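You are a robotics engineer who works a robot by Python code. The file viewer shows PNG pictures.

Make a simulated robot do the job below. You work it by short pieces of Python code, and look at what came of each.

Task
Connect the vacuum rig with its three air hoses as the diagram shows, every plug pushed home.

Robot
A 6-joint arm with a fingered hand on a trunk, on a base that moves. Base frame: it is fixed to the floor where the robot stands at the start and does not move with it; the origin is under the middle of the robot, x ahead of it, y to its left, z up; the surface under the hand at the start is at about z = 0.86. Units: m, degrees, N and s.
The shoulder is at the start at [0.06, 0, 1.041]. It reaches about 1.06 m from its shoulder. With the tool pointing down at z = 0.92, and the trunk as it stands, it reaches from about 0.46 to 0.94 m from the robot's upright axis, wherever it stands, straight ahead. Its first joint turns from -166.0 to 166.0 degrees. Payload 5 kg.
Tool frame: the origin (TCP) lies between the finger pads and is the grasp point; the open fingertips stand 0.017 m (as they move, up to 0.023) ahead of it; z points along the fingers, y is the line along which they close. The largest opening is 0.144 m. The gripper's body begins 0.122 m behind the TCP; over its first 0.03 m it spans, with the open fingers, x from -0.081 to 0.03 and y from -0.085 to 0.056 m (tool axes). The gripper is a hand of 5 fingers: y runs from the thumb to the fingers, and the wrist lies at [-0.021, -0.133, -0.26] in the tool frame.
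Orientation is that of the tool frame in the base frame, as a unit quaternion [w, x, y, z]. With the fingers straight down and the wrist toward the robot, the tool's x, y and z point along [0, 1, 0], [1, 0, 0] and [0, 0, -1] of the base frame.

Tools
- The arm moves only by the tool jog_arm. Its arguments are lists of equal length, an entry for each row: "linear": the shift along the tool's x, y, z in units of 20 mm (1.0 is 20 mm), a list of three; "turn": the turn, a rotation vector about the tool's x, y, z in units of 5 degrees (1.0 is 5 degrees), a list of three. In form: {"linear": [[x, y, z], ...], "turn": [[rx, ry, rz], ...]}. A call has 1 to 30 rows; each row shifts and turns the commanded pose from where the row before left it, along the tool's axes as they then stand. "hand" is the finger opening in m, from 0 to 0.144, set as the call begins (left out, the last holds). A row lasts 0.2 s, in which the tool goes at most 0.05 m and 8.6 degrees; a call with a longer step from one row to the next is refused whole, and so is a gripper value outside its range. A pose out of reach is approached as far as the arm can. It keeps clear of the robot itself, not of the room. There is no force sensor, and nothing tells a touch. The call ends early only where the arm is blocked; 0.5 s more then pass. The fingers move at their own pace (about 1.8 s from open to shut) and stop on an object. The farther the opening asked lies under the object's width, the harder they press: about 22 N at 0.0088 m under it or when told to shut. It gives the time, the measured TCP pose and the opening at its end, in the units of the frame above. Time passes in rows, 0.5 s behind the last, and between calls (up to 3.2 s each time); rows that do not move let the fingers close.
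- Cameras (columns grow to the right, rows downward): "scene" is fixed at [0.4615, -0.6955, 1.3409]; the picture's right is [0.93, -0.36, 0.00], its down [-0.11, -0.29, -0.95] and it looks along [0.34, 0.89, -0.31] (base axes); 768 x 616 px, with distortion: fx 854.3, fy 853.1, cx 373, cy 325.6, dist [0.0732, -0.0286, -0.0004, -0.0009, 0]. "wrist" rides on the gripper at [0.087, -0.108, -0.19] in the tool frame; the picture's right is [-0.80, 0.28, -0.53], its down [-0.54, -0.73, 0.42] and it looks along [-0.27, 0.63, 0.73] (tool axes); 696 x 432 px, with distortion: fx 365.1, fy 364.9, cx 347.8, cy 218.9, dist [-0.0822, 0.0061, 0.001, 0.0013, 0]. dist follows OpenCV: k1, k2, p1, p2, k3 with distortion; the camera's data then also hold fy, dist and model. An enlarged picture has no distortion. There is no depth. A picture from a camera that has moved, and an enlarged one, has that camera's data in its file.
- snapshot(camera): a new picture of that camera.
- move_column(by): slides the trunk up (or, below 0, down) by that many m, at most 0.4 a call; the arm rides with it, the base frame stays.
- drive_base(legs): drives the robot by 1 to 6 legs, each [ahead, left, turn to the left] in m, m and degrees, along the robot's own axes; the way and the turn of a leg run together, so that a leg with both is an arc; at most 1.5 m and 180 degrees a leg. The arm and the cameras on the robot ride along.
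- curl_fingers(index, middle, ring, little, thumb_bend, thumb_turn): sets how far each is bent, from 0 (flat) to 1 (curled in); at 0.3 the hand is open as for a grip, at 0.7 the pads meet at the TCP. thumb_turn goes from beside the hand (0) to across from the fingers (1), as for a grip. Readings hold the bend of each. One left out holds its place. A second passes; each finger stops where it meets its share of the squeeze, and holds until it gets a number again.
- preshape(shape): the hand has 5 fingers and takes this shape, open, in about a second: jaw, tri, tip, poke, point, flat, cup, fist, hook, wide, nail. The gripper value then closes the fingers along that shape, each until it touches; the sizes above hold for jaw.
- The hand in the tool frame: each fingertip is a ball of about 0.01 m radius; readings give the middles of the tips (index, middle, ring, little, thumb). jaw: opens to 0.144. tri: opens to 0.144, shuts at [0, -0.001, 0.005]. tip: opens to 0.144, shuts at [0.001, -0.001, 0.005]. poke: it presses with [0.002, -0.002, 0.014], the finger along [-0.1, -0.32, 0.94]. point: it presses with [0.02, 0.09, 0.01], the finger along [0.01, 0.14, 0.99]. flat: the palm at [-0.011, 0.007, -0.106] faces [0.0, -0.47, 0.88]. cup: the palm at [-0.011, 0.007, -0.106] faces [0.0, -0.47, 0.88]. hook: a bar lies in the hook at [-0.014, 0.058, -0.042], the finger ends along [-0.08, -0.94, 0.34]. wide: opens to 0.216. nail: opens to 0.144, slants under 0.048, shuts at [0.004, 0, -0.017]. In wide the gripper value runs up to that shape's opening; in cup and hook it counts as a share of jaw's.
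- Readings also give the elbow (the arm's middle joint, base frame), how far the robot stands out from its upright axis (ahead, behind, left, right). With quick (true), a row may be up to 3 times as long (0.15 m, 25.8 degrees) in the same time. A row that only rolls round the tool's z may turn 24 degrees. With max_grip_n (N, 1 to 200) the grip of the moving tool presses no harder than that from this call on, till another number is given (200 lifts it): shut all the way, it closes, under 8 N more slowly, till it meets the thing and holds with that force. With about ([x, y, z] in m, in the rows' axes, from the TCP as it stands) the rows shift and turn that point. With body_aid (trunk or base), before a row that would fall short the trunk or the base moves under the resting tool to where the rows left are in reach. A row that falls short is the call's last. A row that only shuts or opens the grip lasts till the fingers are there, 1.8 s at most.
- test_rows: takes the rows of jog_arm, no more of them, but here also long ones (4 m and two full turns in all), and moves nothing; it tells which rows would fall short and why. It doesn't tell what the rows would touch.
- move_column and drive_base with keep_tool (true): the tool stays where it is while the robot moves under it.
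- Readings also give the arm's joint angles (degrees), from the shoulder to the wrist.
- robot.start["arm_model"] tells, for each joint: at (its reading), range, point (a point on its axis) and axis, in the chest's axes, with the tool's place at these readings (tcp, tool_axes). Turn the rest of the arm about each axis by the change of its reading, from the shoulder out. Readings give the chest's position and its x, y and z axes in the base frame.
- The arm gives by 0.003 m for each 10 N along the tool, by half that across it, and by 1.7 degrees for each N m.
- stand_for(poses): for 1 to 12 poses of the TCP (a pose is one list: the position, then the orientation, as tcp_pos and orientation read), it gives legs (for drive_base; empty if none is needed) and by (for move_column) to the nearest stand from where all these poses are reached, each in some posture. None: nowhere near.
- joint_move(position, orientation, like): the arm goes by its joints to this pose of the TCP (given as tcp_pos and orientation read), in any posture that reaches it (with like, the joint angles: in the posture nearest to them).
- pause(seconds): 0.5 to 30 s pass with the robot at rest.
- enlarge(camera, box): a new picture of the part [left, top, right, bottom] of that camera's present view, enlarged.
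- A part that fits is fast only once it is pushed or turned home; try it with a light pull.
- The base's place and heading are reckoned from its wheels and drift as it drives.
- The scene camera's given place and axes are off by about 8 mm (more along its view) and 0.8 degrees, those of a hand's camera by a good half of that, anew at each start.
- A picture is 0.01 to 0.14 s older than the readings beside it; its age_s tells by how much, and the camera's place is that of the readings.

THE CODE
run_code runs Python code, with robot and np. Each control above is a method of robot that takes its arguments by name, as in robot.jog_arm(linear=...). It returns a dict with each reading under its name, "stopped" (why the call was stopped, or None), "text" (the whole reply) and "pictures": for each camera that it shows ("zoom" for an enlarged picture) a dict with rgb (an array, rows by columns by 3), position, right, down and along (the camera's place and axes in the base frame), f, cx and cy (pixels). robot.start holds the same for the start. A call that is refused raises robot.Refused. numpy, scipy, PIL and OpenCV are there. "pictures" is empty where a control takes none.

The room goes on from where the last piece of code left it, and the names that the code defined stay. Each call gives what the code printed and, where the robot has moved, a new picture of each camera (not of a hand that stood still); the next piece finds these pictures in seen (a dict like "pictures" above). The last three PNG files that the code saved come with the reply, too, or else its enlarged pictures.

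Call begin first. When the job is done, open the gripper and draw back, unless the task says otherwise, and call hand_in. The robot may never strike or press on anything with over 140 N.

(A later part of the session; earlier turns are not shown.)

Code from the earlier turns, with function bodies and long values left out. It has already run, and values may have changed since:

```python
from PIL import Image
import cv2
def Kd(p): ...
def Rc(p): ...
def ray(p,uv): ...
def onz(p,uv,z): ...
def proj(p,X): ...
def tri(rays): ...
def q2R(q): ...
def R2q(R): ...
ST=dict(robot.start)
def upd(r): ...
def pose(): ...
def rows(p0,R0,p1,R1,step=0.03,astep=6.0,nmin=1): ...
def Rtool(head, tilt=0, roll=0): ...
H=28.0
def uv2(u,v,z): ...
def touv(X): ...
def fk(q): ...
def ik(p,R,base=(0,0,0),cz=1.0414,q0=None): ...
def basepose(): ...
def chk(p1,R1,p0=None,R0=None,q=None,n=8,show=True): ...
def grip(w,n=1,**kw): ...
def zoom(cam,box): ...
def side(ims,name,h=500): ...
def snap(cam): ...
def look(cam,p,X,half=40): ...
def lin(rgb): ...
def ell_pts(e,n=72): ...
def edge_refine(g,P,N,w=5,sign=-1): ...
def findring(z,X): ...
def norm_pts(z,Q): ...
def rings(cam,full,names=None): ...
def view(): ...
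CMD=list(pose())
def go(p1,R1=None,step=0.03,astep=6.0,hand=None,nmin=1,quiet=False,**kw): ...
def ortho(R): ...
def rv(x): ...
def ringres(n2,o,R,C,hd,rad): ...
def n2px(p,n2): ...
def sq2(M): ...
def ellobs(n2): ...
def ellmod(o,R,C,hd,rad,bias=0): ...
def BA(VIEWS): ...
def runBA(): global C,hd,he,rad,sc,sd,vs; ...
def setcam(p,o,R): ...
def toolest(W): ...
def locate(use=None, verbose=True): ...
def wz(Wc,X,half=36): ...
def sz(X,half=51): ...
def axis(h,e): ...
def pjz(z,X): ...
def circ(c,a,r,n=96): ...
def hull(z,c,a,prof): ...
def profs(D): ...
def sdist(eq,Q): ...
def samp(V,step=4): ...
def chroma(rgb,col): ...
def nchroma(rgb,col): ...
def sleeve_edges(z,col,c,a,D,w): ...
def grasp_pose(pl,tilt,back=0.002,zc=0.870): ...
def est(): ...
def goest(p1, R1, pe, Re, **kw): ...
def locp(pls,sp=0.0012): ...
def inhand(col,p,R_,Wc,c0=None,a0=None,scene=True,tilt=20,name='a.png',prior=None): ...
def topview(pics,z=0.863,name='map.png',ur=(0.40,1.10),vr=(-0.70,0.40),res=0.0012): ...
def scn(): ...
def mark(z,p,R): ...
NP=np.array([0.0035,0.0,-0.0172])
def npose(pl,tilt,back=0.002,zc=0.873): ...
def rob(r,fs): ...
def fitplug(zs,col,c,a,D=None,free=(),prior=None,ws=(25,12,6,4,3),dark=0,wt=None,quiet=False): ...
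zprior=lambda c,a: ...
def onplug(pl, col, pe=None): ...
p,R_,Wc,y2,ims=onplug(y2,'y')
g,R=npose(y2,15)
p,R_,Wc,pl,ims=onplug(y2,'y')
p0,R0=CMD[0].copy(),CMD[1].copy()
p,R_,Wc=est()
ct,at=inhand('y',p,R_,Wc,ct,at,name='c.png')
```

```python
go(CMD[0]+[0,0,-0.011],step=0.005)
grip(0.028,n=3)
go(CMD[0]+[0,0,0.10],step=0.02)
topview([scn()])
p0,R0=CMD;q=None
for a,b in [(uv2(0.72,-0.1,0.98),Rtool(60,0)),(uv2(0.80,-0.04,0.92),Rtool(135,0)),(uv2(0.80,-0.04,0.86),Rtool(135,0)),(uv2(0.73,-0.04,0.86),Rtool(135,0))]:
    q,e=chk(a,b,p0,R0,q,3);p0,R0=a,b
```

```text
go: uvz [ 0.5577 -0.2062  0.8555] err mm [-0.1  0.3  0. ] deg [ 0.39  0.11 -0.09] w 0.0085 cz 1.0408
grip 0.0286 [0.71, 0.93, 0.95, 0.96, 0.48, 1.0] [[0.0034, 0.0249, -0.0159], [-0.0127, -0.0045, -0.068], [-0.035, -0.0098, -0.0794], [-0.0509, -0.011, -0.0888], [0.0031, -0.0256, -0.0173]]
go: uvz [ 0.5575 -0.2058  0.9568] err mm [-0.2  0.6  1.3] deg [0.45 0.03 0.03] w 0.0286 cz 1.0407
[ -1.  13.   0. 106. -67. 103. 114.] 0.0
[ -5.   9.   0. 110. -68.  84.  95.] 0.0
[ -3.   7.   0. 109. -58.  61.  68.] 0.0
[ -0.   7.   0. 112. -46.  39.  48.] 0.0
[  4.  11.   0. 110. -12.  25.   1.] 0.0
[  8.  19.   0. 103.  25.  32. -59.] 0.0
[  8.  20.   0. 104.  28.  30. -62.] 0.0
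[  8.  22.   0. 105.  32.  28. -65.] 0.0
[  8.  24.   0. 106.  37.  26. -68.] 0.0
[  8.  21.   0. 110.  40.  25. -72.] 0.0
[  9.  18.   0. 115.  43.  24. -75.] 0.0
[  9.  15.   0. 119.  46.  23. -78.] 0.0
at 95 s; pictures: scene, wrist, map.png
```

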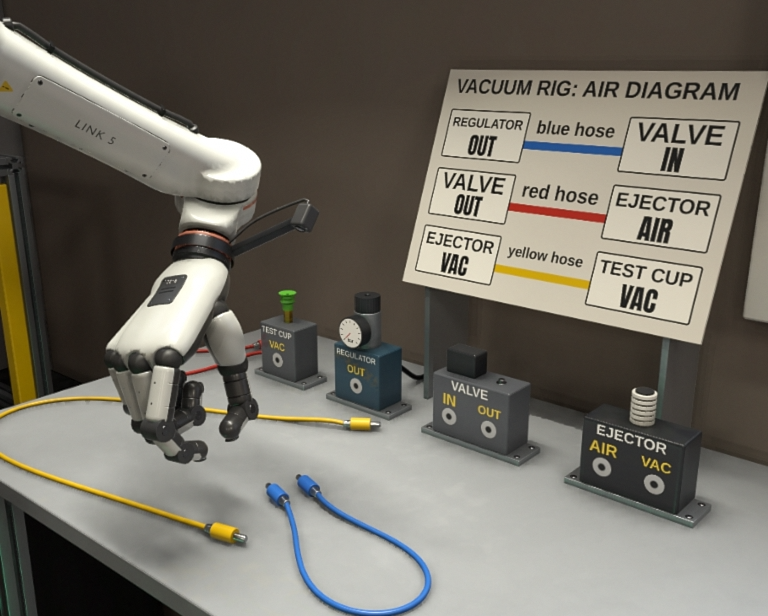

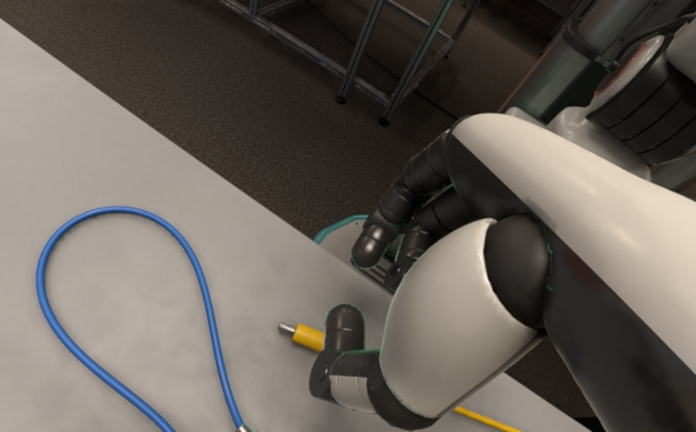

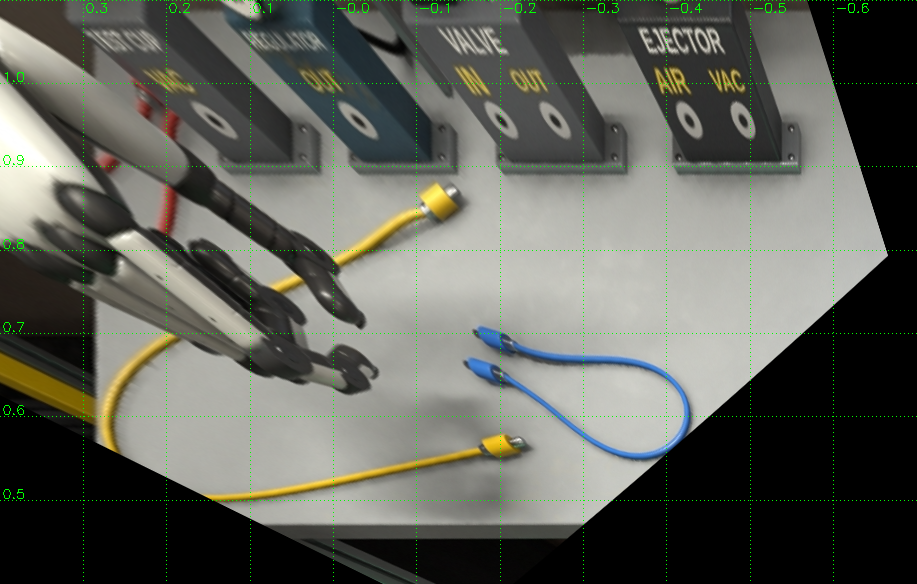

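```python
go(uv2(0.72,-0.1,0.98),Rtool(60,0))
go(uv2(0.785,0.0,0.93),Rtool(124,0))
p,R_,Wc=locate()
topview([Wc],ur=(0.6,1.0),vr=(-0.25,0.25),res=0.0006)
```

```text
go: uvz [ 0.7189 -0.1018  0.9793] err mm [-1.1 -1.8 -0.7] deg [0.34 0.01 0.26] w 0.0286 cz 1.0407
go: uvz [ 0.7838 -0.0009  0.9307] err mm [-1.2 -0.9  0.7] deg [ 0.16 -0.03 -0.21] w 0.0286 cz 1.0408
locate ['cup', 'vin'] uvz [ 0.784  -0.0003  0.9311] corr [0.5 1.  0.4] [-0.02 -0.11 -0.01] res 1.4 vs cmd [-1.  -0.3  1.1]
Traceback (most recent call last):
  File "code31", line 5, in <module>
    topview([Wc],ur=(0.6,1.0),vr=(-0.25,0.25),res=0.0006)
    ~~~~~~~^^^^^^^^^^^^^^^^^^^^^^^^^^^^^^^^^^^^^^^^^^^^^^
  File "code21", line 11, in topview
    y=int((ur[1]-u)/res);im[y,::4]=(0,255,0);cv2.putText(im,'%.1f'%u,(2,y-2),0,.45,(0,255,0))
                         ~~^^^^^^^
IndexError: index 833 is out of bounds for axis 0 with size 667
at 103 s; pictures: scene, wrist, 257_zoom.png, 258_zoom.png, 259_zoom.png
```

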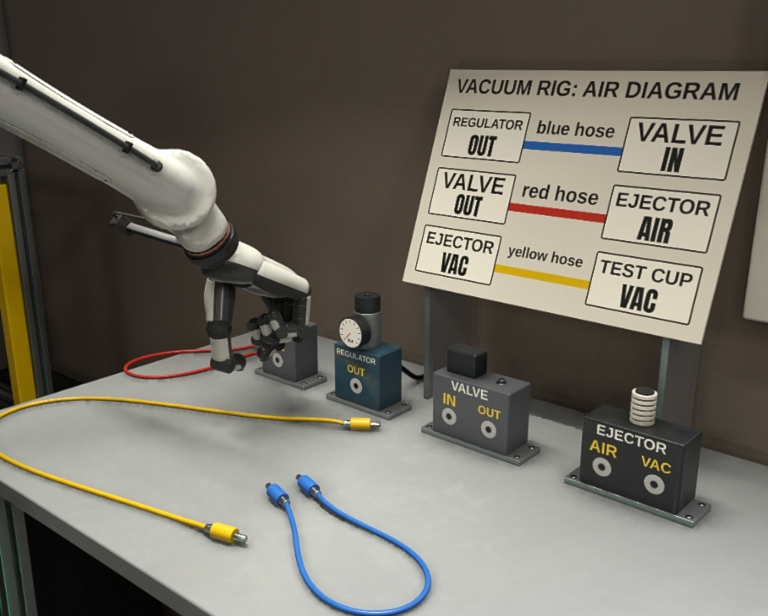

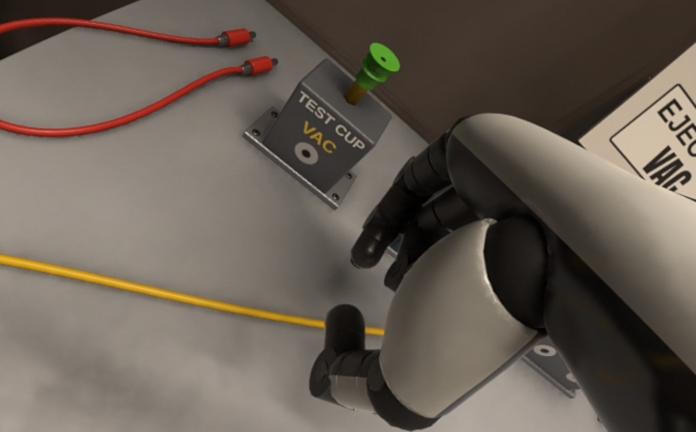

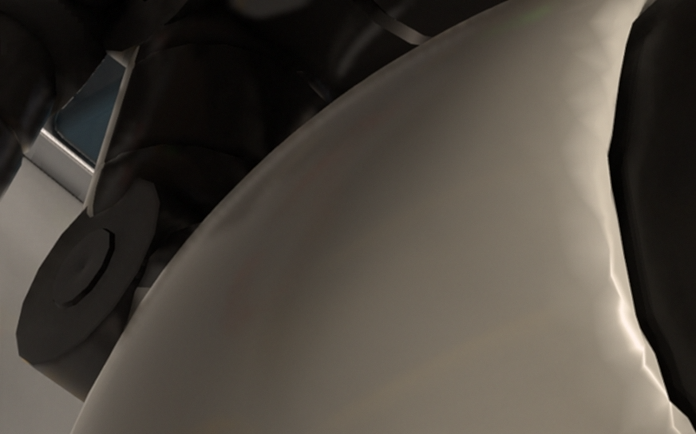

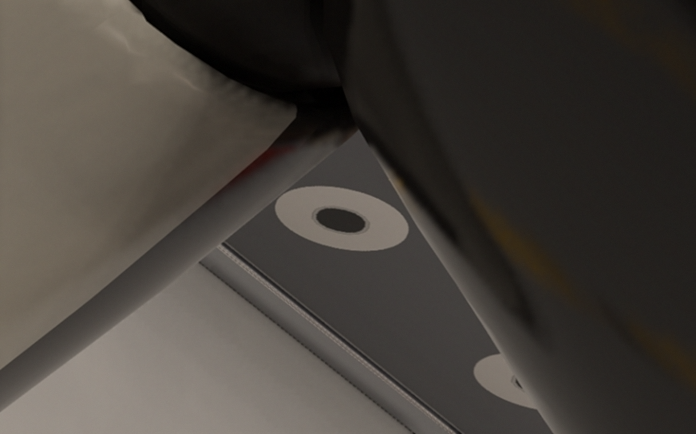

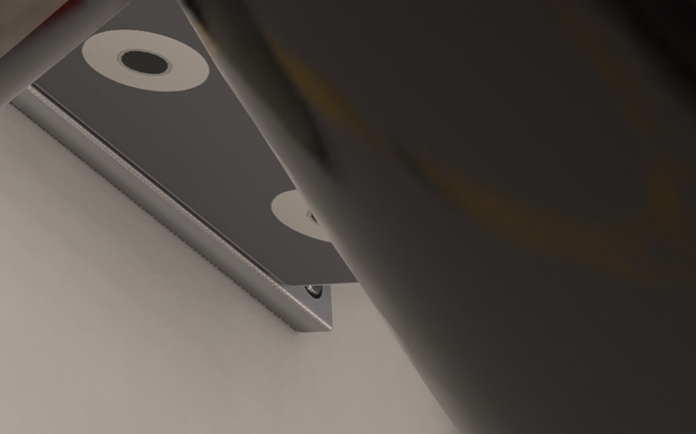

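```python
def topview(pics,z=0.863,name='map.png',ur=(0.40,1.10),vr=(-0.70,0.40),res=0.0012):
    us=np.arange(ur[1],ur[0],-res);vs_=np.arange(vr[1],vr[0],-res);U,Vv=np.meshgrid(us,vs_,indexing='ij')
    c,s=np.cos(np.radians(H)),np.sin(np.radians(H));X=np.c_[(c*U-s*Vv).ravel(),(s*U+c*Vv).ravel(),np.full(U.size,z)]
    outs=[]
    for p in pics:
        Y=(X-p['position'])@Rc(p);n=Y[:,:2]/Y[:,2:];r2=(n**2).sum(1);K,d=Kd(p);k=1+d[0]*r2+d[1]*r2**2
        px=n*k[:,None]*[K[0,0],K[1,1]]+K[:2,2];px[(Y[:,2]<0)|(r2>2)]=-10
        im=cv2.remap(p['rgb'],px[:,0].reshape(U.shape).astype(np.float32),px[:,1].reshape(U.shape).astype(np.float32),cv2.INTER_LINEAR)
        for u in np.arange(0.4,1.3,0.1):
            y=int((ur[1]-u)/res)
            if 0<y<im.shape[0]: im[y,::4]=(0,255,0);cv2.putText(im,'%.1f'%u,(2,y-2),0,.45,(0,255,0))
        for v in np.arange(-0.8,0.5,0.1):
            x=int((vr[1]-v)/res)
            if 0<x<im.shape[1]: im[::4,x]=(0,255,0);cv2.putText(im,'%.1f'%v,(x+2,12),0,.45,(0,255,0))
        outs.append(im)
    Image.fromarray(np.hstack(outs)).save(name)
for uv in [(250,311),(300,321),(375,331)]: print(touv(onz(Wc,uv,0.863)))
X=onz(Wc,(236,38),0.868);r1=fitplug([wz(Wc,X)],'r',X,axis(0.0,0),prior=zprior)[:2]
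X=onz(Wc,(259,65),0.868);r2=fitplug([wz(Wc,X)],'r',X,axis(0.0,0),prior=zprior)[:2]
Hh=[touv(onz(Wc,uv,0.863)) for uv in [(250,311),(300,321),(375,331)]]
uh=np.interp(0.003,[h[1] for h in Hh[::-1]],[h[0] for h in Hh[::-1]]);print(uh)
goest(uv2(uh,0.0,0.87),Rtool(124,0),p,R_,step=0.015)
go(uv2(uh,0.0,0.8555),step=0.005)
p,R_,Wc=est();side([sz(uv2(uh,0,0.87))['rgb'],wz(Wc,uv2(uh,0,0.865),50)['rgb']],'a.png',500)
```

```text
[0.7664 0.0348 0.863 ]
[ 0.7823 -0.0021  0.863 ]
[ 0.8138 -0.0657  0.863 ]
plug uvz [0.988  0.2049 0.8684] head 11.1 elev 0.3 {} n [81] medres 0.12
plug uvz [0.9767 0.1674 0.8682] head 11.3 elev 0.3 {} n [81] medres 0.20
0.7801439407224215
go: uvz [ 0.782  -0.0004  0.8687] err mm [ 1.8 -0.4 -1.3] deg [0.38 0.26 0.21] w 0.0286 cz 1.0408
go: uvz [ 0.781  -0.0003  0.8569] err mm [ 0.8 -0.3  1.4] deg [0.38 0.26 0.21] w 0.0286 cz 1.0408
at 106 s; pictures: scene, wrist, a.png
```

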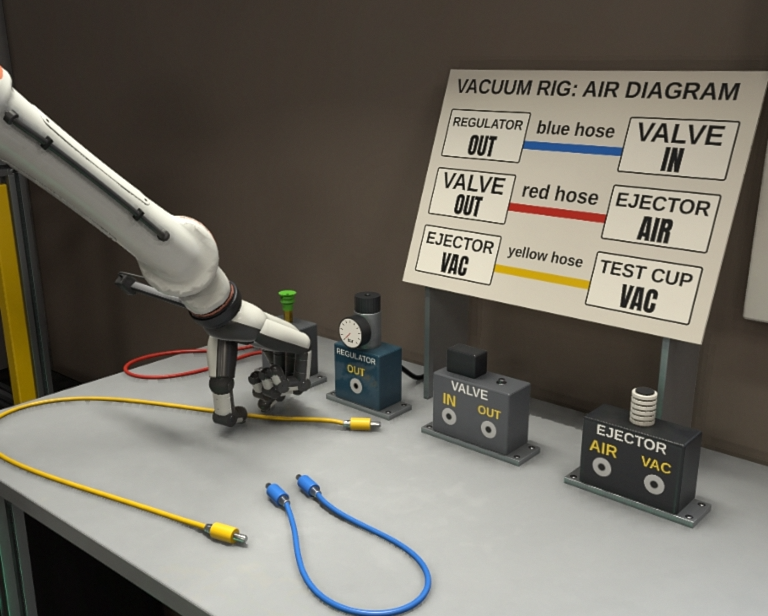

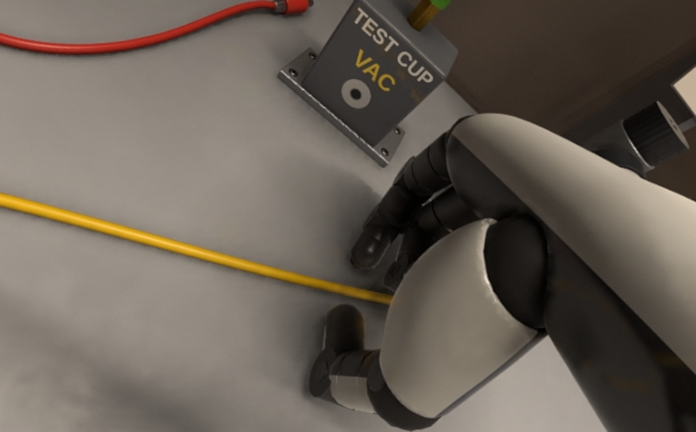

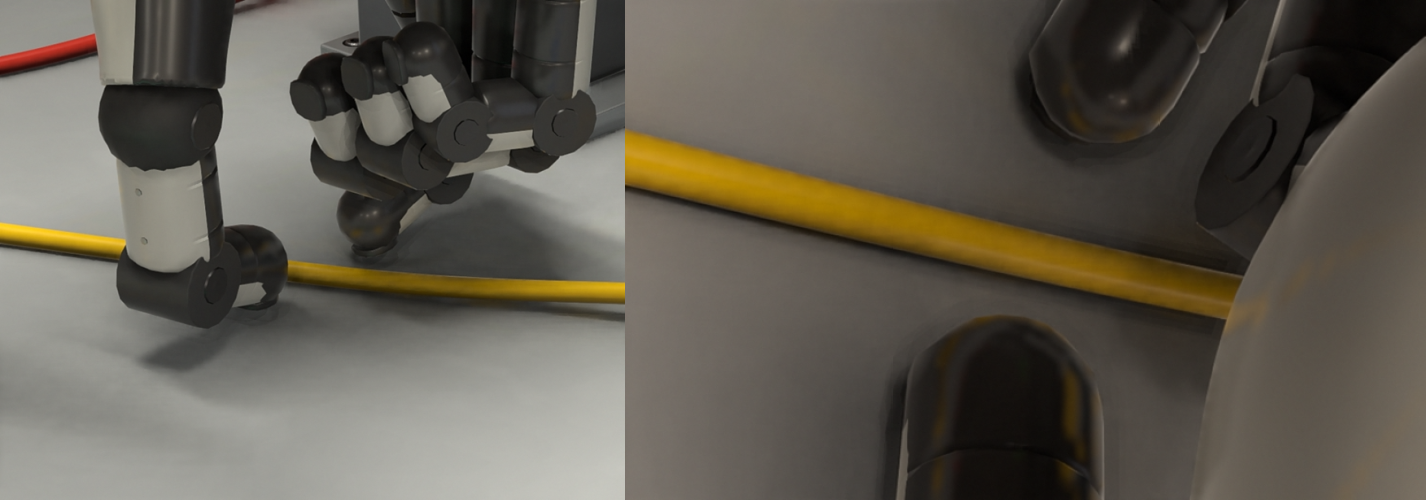

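```python
grip(0.0,n=3,max_grip_n=5)
p,R_,Wc=est();A=[wz(Wc,uv2(uh,0,0.865),50)['rgb']]
go(CMD[0]+uv2(-0.04,0.0,0.001),step=0.008)
p,R_,Wc=est();A.append(wz(Wc,p,50)['rgb']);side(A,'a.png',430)
go(CMD[0]+uv2(-0.045,0.0,0.0),step=0.008)
topview([scn()])
```

```text
grip 0.0 [0.75, 0.95, 0.97, 0.98, 0.57, 1.0] [[0.0062, 0.0069, -0.0144], [-0.0123, -0.0062, -0.0707], [-0.035, -0.0103, -0.0829], [-0.0509, -0.0113, -0.0906], [0.0042, -0.0105, -0.0164]]
go: uvz [ 0.7411 -0.0006  0.8579] err mm [ 0.9 -0.6  1.4] deg [ 0.16 -0.03  0.21] w 0.0 cz 1.0407
go: uvz [ 0.6958 -0.0011  0.858 ] err mm [ 0.7 -1.1  1.5] deg [ 0.16 -0.03  0.31] w 0.0 cz 1.0408
at 111 s; pictures: scene, wrist, a.png, map.png
```

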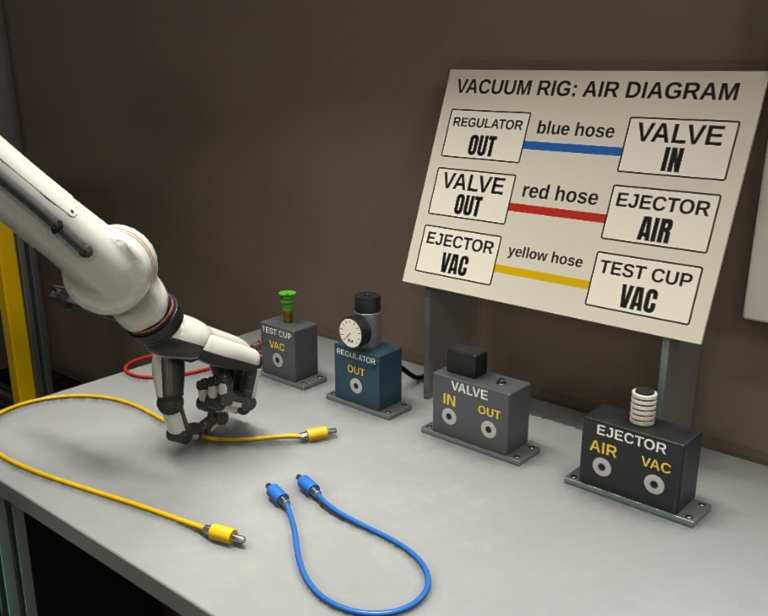

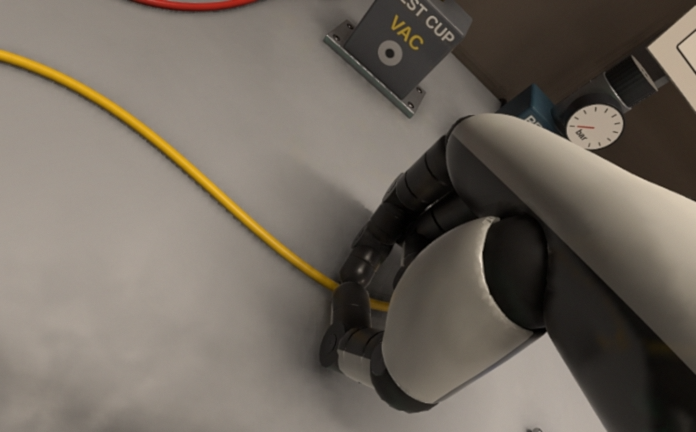

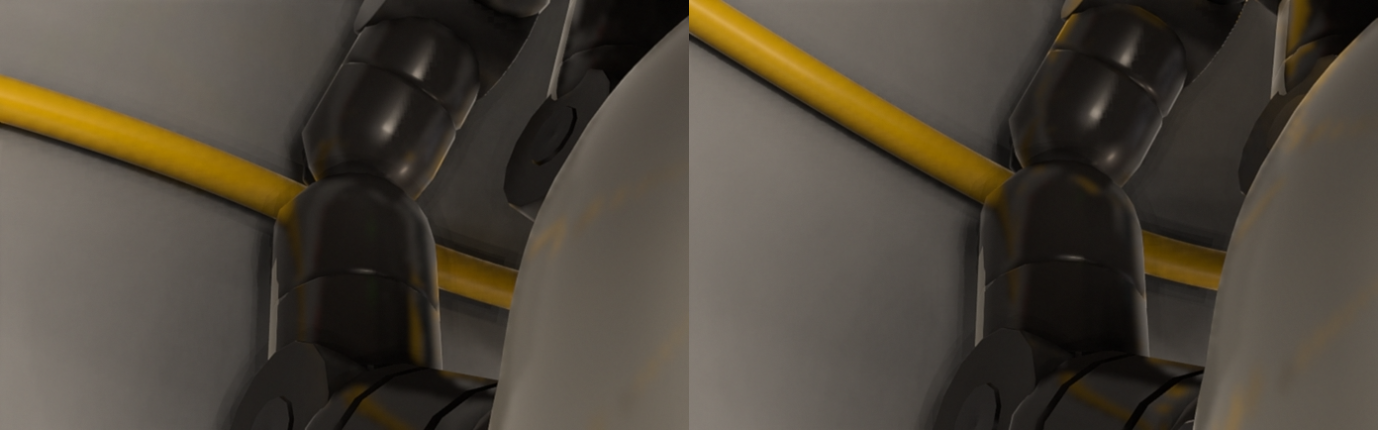

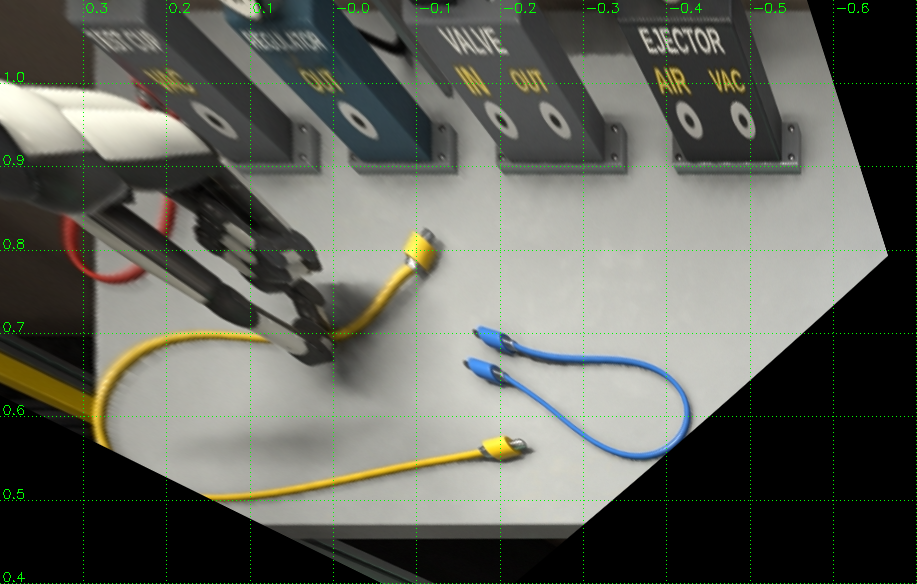

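```python
go(CMD[0]+uv2(-0.075,0.0,0.0),step=0.008)
grip(0.025,n=3)
go(CMD[0]+[0,0,0.10],step=0.02)
p,R_,Wc=est()
topview([scn(),Wc])
for nm,pl in [('r1',r1),('r2',r2)]:
    for t in (15,20):
        g,R=npose(pl,t);print(nm,t,chk(g,R,uv2(0.8,0.1,0.95),Rtool(28,20),np.array([-28,22,0,95,-71,83,122.]),3,False))
```

```text
go: uvz [0.6199 0.0003 0.8588] err mm [-0.2  0.3  2.3] deg [0.19 0.13 0.21] w 0.0 cz 1.0408
grip 0.0246 [0.72, 0.93, 0.95, 0.96, 0.48, 1.0] [[0.0035, 0.023, -0.0158], [-0.0125, -0.0055, -0.0683], [-0.0345, -0.0106, -0.0783], [-0.0522, -0.0116, -0.0876], [0.0033, -0.024, -0.0183]]
go: uvz [ 0.6205 -0.0008  0.9568] err mm [ 0.3 -0.8  0.3] deg [0.19 0.13 0.31] w 0.0246 cz 1.0408
r1 15 (array([-26.4026,  79.7807,   0.    ,  11.7535, -70.2915, 104.1754,
       102.5658]), np.float64(0.3270015305546761))
r1 20 (array([-27.1995,  80.4121,   0.    ,  11.7553, -72.8047, 103.8689,
       105.8144]), np.float64(0.2791983494958528))
r2 15 (array([-24.5202,  79.5554,   0.    ,  11.7536, -72.9469, 109.1632,
        97.971 ]), np.float64(0.23996289355674139))
r2 20 (array([-25.3291,  80.1813,   0.    ,  11.7535, -75.3504, 108.8769,
       101.3136]), np.float64(0.19050838243945412))
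at 118 s; pictures: scene, wrist, map.png
```

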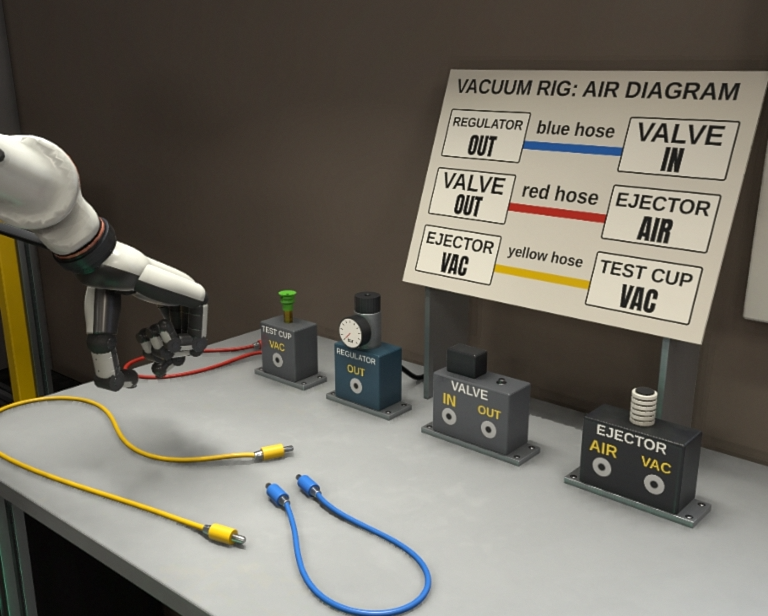

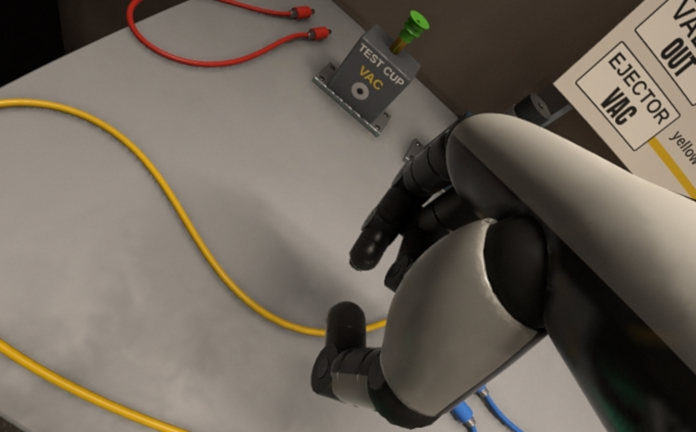

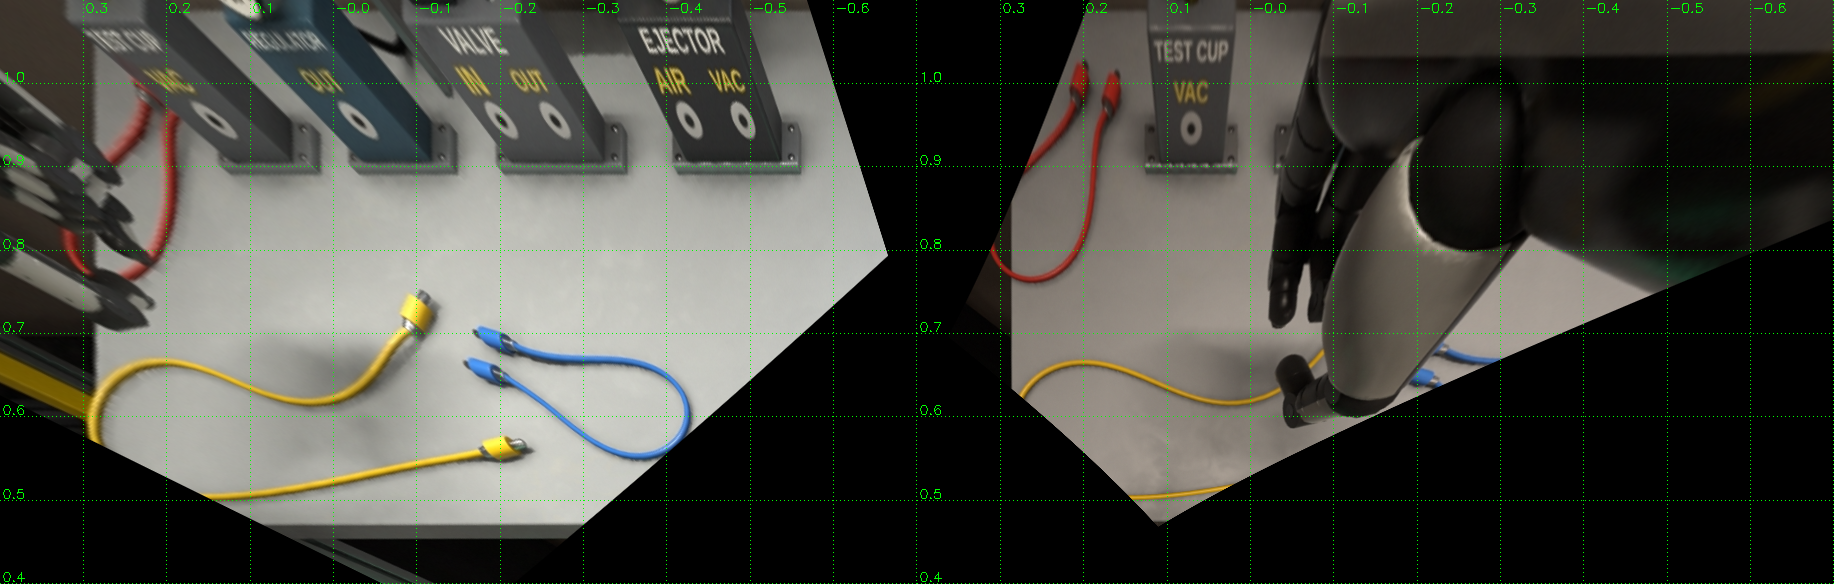

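```python
p0,R0=CMD;q=None
way=[(uv2(0.72,0.1,0.98),Rtool(75,0)),(uv2(0.84,0.19,0.93),Rtool(35,5)),(uv2(0.84,0.19,0.856),Rtool(35,5)),(uv2(0.74,0.10,0.856),Rtool(60,5))]
for a,b in way:
    q,e=chk(a,b,p0,R0,q,3);p0,R0=a,b
for a,b in way[:2]: go(a,b)
p,R_,Wc=locate()
topview([Wc],ur=(0.65,1.05),vr=(-0.1,0.4),res=0.0007)
```

```text
[-10.  -9.   0. 129. -35.  31.  32.] 0.0
[-19.  -0.   0. 119. -53.  47.  59.] 0.0
[-24.  10.   0. 106. -60.  66.  71.] 0.0
[-27.  22.   0.  93. -63.  77.  79.] 0.0
[-28.  34.   0.  76. -66.  90.  84.] 0.0
[-29.  50.   0.  53. -70. 108.  84.] 0.0
[-29.  51.   0.  55. -69. 105.  87.] 0.0
[-29.  52.   0.  56. -68. 102.  90.] 0.0
[-29.  53.   0.  58. -67.  99.  92.] 0.0
[-28.  41.   0.  78. -64.  84.  97.] 0.0
[-27.  32.   0.  94. -64.  71. 100.] 0.0
[-25.  24.   0. 107. -65.  60. 101.] 0.0
go: uvz [0.7202 0.0994 0.9838] err mm [ 0.2 -0.6  3.8] deg [ 0.26 -0.19  0.14] w 0.0246 cz 1.0408
go: uvz [0.8384 0.1882 0.9333] err mm [-1.6 -1.8  3.3] deg [ 0.16  0.27 -0.15] w 0.0246 cz 1.0411
locate [] uvz [0.8383 0.1885 0.9336] corr [0. 0. 0.] [0. 0. 0.] res 0.0 vs cmd [-1.7 -1.5  3.6]
at 122 s; pictures: scene, wrist, map.png
```

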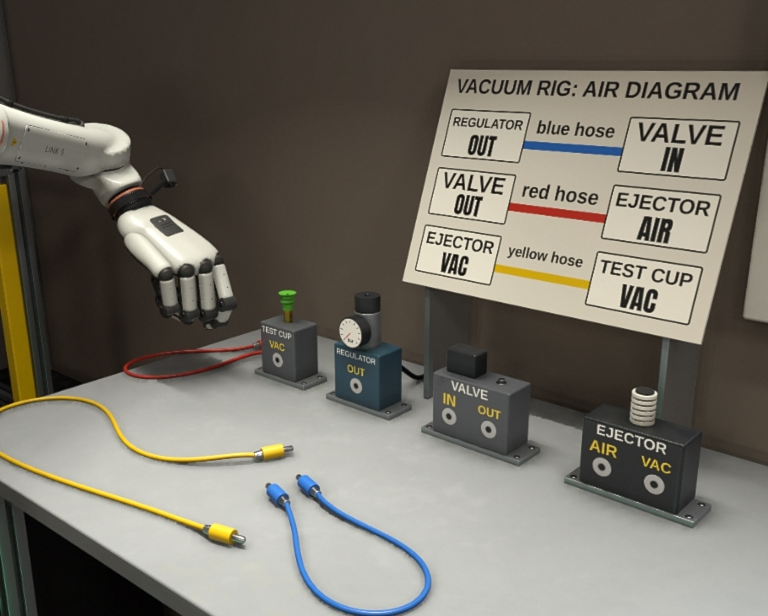

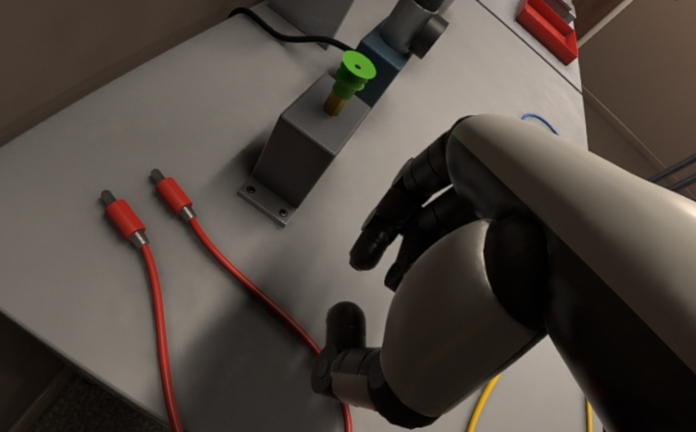

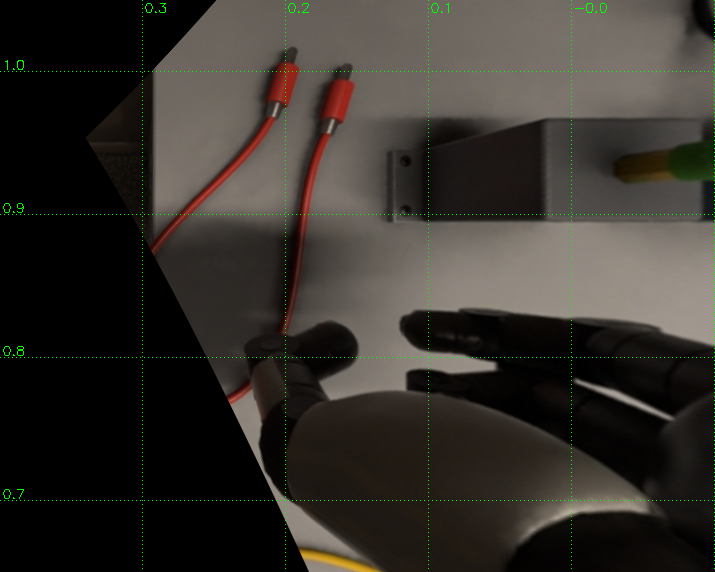

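```python
goest(uv2(0.838,0.1945,0.872),Rtool(30,3),p,R_,step=0.015)
p,R_,Wc=est();print(touv(p))
goest(uv2(0.838,0.1945,0.8555),Rtool(30,3),p,R_,step=0.005)
p,R_,Wc=est();A=[wz(Wc,p,50)['rgb']];print(ST['fingertips'])
grip(0.0,n=3,max_grip_n=5)
p,R_,Wc=est();A.append(wz(Wc,p,50)['rgb']);side(A,'a.png',430)
go(CMD[0]+uv2(-0.05,-0.04,0.001),Rtool(45,3),step=0.008)
p,R_,Wc=est()
topview([Wc,scn()],ur=(0.6,1.05),vr=(-0.1,0.4),res=0.0008)
```

```text
go: uvz [0.8378 0.1946 0.87  ] err mm [-0.2  0.1 -2. ] deg [-0.26 -0.15  0.51] w 0.0246 cz 1.0411
[0.8376 0.1951 0.8704]
go: uvz [0.8384 0.1947 0.8546] err mm [ 0.4  0.2 -0.9] deg [-0.21 -0.03 -0.1 ] w 0.0246 cz 1.0411
[[0.0035, 0.023, -0.0158], [-0.0125, -0.0055, -0.0683], [-0.0345, -0.0106, -0.0783], [-0.0522, -0.0116, -0.0876], [0.0033, -0.024, -0.0183]]
grip 0.0 [0.75, 0.95, 0.97, 0.98, 0.56, 1.0] [[0.0055, 0.0066, -0.0146], [-0.0116, -0.0045, -0.0719], [-0.0348, -0.01, -0.0824], [-0.0513, -0.0112, -0.0918], [0.0033, -0.0125, -0.0171]]
go: uvz [0.7902 0.1553 0.8567] err mm [2.2 0.8 0.2] deg [0.36 0.22 0.19] w 0.0 cz 1.041
at 129 s; pictures: scene, wrist, a.png, map.png
```

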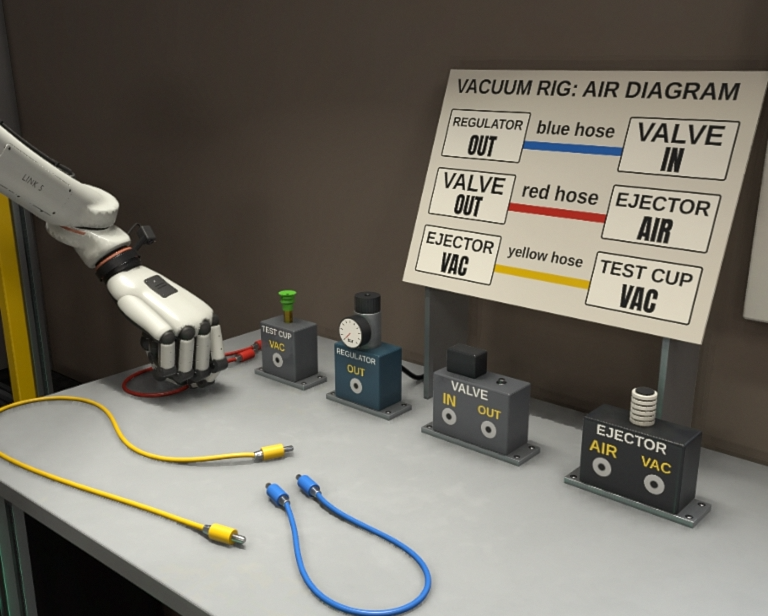

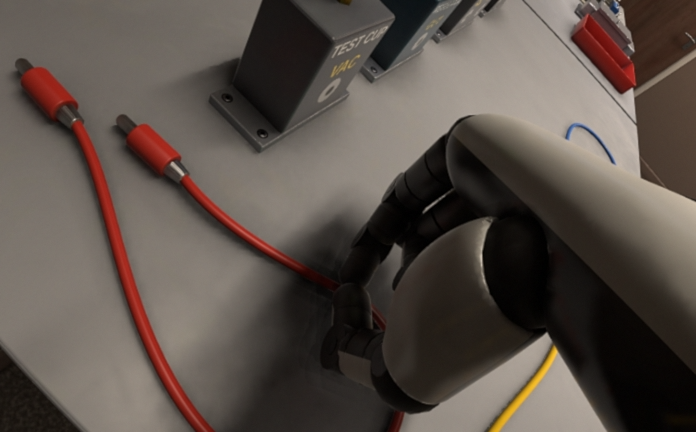

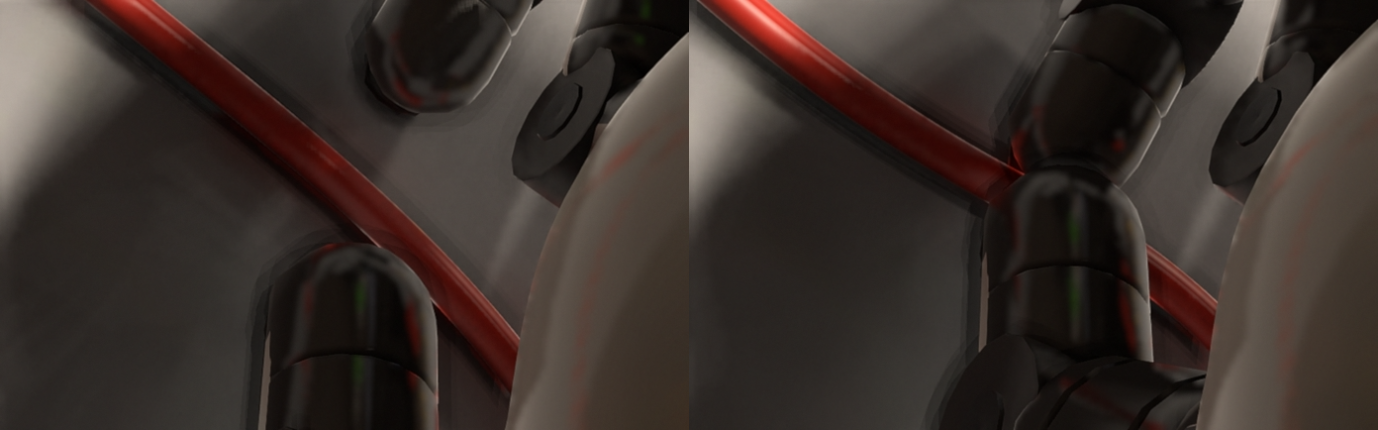

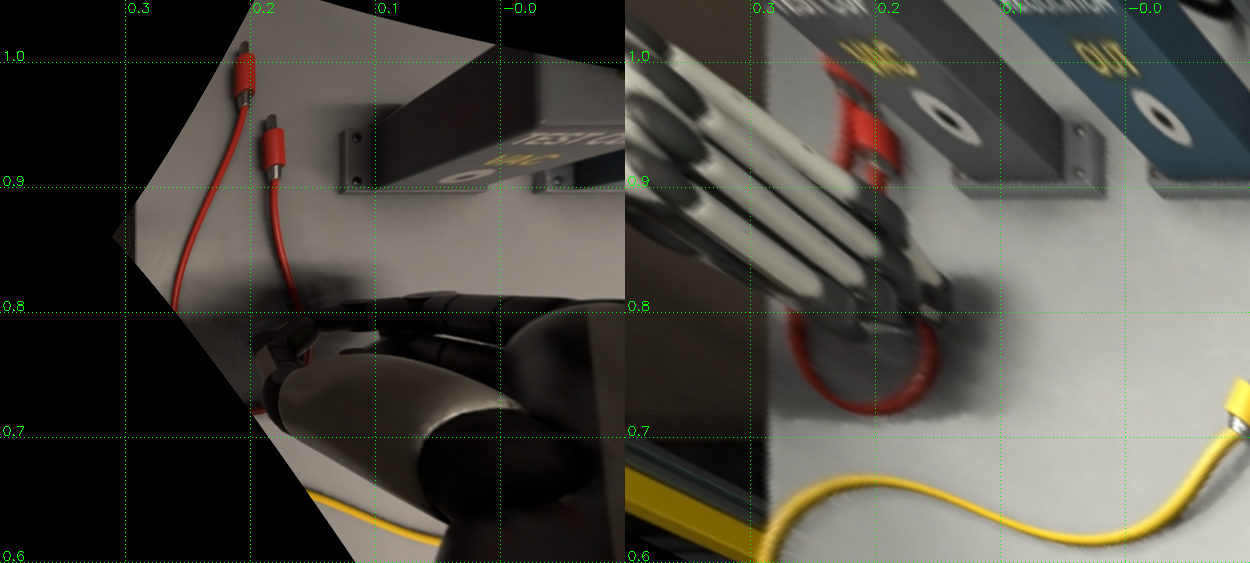

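```python
go(uv2(0.715,0.115,CMD[0][2]),Rtool(42,3),step=0.008)
grip(0.025,n=3)
go(CMD[0]+[0,0,0.09],step=0.02)
p,R_,Wc=est()
topview([Wc,scn()],ur=(0.5,1.05),vr=(-0.1,0.4),res=0.0008)
```

```text
go: uvz [0.7158 0.119  0.8573] err mm [0.8 4.  0.8] deg [ 0.54 -0.01 -0.26] w 0.0 cz 1.0403
grip 0.0257 [0.72, 0.93, 0.95, 0.96, 0.48, 1.0] [[0.0037, 0.0225, -0.016], [-0.0119, -0.0051, -0.0673], [-0.0351, -0.0106, -0.0776], [-0.0515, -0.0116, -0.0877], [0.0026, -0.0234, -0.0184]]
go: uvz [0.7147 0.1151 0.9473] err mm [-0.3  0.1  0.8] deg [ 0.44  0.11 -0.26] w 0.0258 cz 1.0402
at 134 s; pictures: scene, wrist, map.png
```

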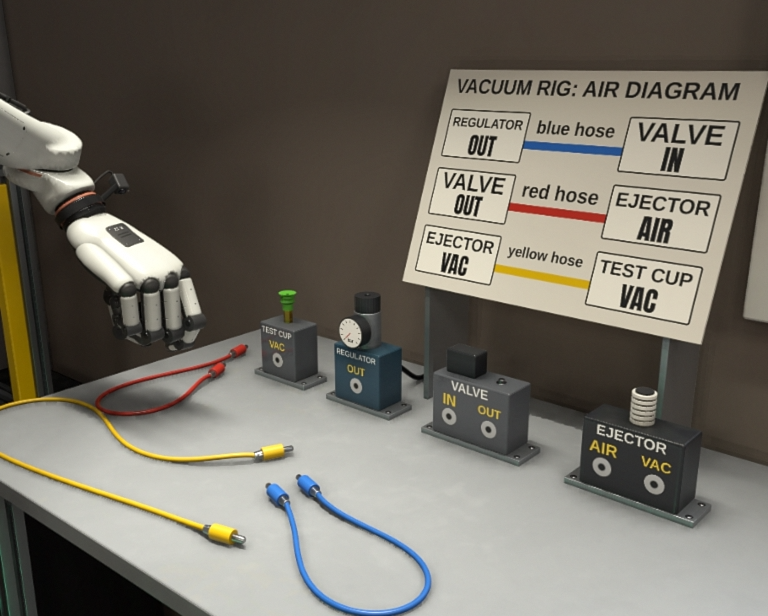

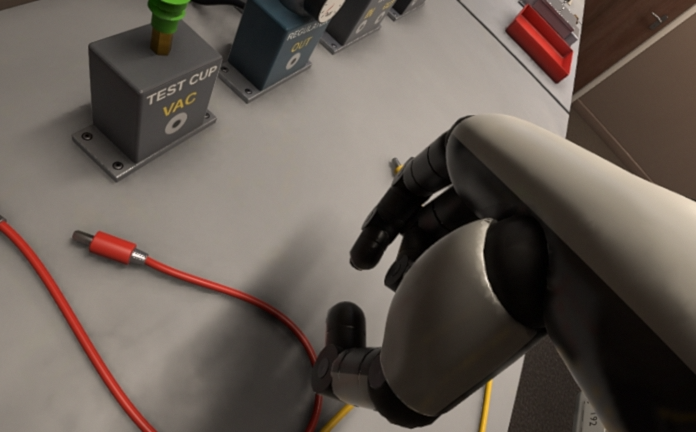

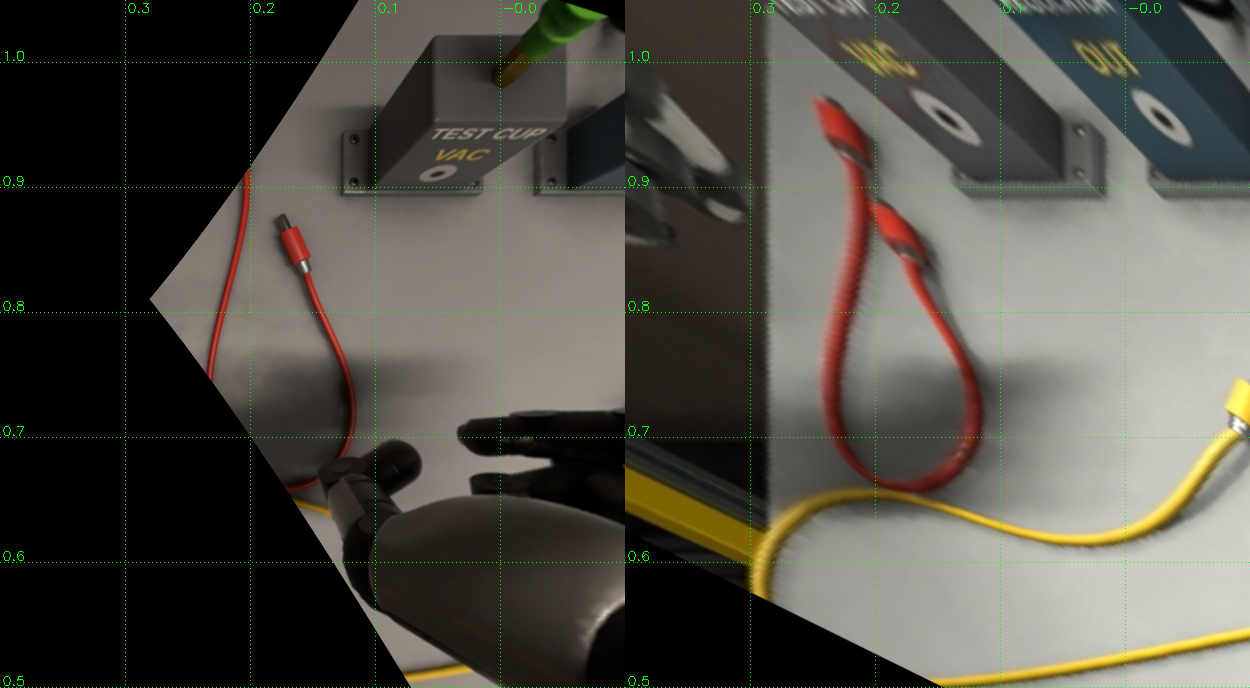

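```python
def npose(pl,tilt,back=0.0025,zc=0.873,dh=-2.5):
    c,a=pl;h=np.degrees(np.arctan2(a[1],a[0]));R=Rtool(h+dh,tilt)
    g=c-a*back+np.cross([0,0,1],a)*0.0005;g[2]=zc
    return g-R@NP,R
def hover(pl,col,tilt=15,dh=-2.5,hs=(0.04,0.014)):
    p,R_,Wc=est()
    for h in hs:
        g,R=npose(pl,tilt,dh=dh)
        r=goest(g+[0,0,h],R,p,R_,step=0.02 if h>0.02 else 0.01,quiet=True)
        if r.get('stopped'): return pl
        p,R_,Wc,pl,ims=onplug(pl,col)
        g,R=npose(pl,tilt,dh=dh);print('  off',(touv(p-g)*1000).round(1))
    side([sz(pl[0])['rgb'],ims[0]],'a.png',500)
    return pl
X=onz(Wc,(113,247),0.868)
c,a,E,ims=fitplug([wz(Wc,X)],'r',X,axis(np.radians(52),0),prior=zprior);r2=(c,a)
g,R=npose(r2,15,dh=-6);chk(g,R,n=2)
go(g+[0,0,0.08],R)
r2=hover(r2,'r',dh=-6)
```

```text
plug uvz [0.8515 0.1663 0.8686] head 52.1 elev -0.2 {} n [139] medres 0.18
[-28.  31.   0.  89. -64.  79. 101.] 0.0
[-27.  41.   0.  81. -66.  71. 109.] 0.0
go: uvz [0.8536 0.1652 0.9372] err mm [ 3.5 -0.9  1.7] deg [-0.18  0.51 -0.25] w 0.0258 cz 1.0403
plug uvz [0.8493 0.166  0.8683] head 52.2 elev -0.1 {} n [58] medres 0.07
  off [ 1.2  1.9 38.3]
plug uvz [0.8505 0.167  0.8683] head 50.9 elev -0.0 {} n [58] medres 0.44
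  off [-1.4 -0.9 13. ]
at 138 s; pictures: scene, wrist, a.png
```

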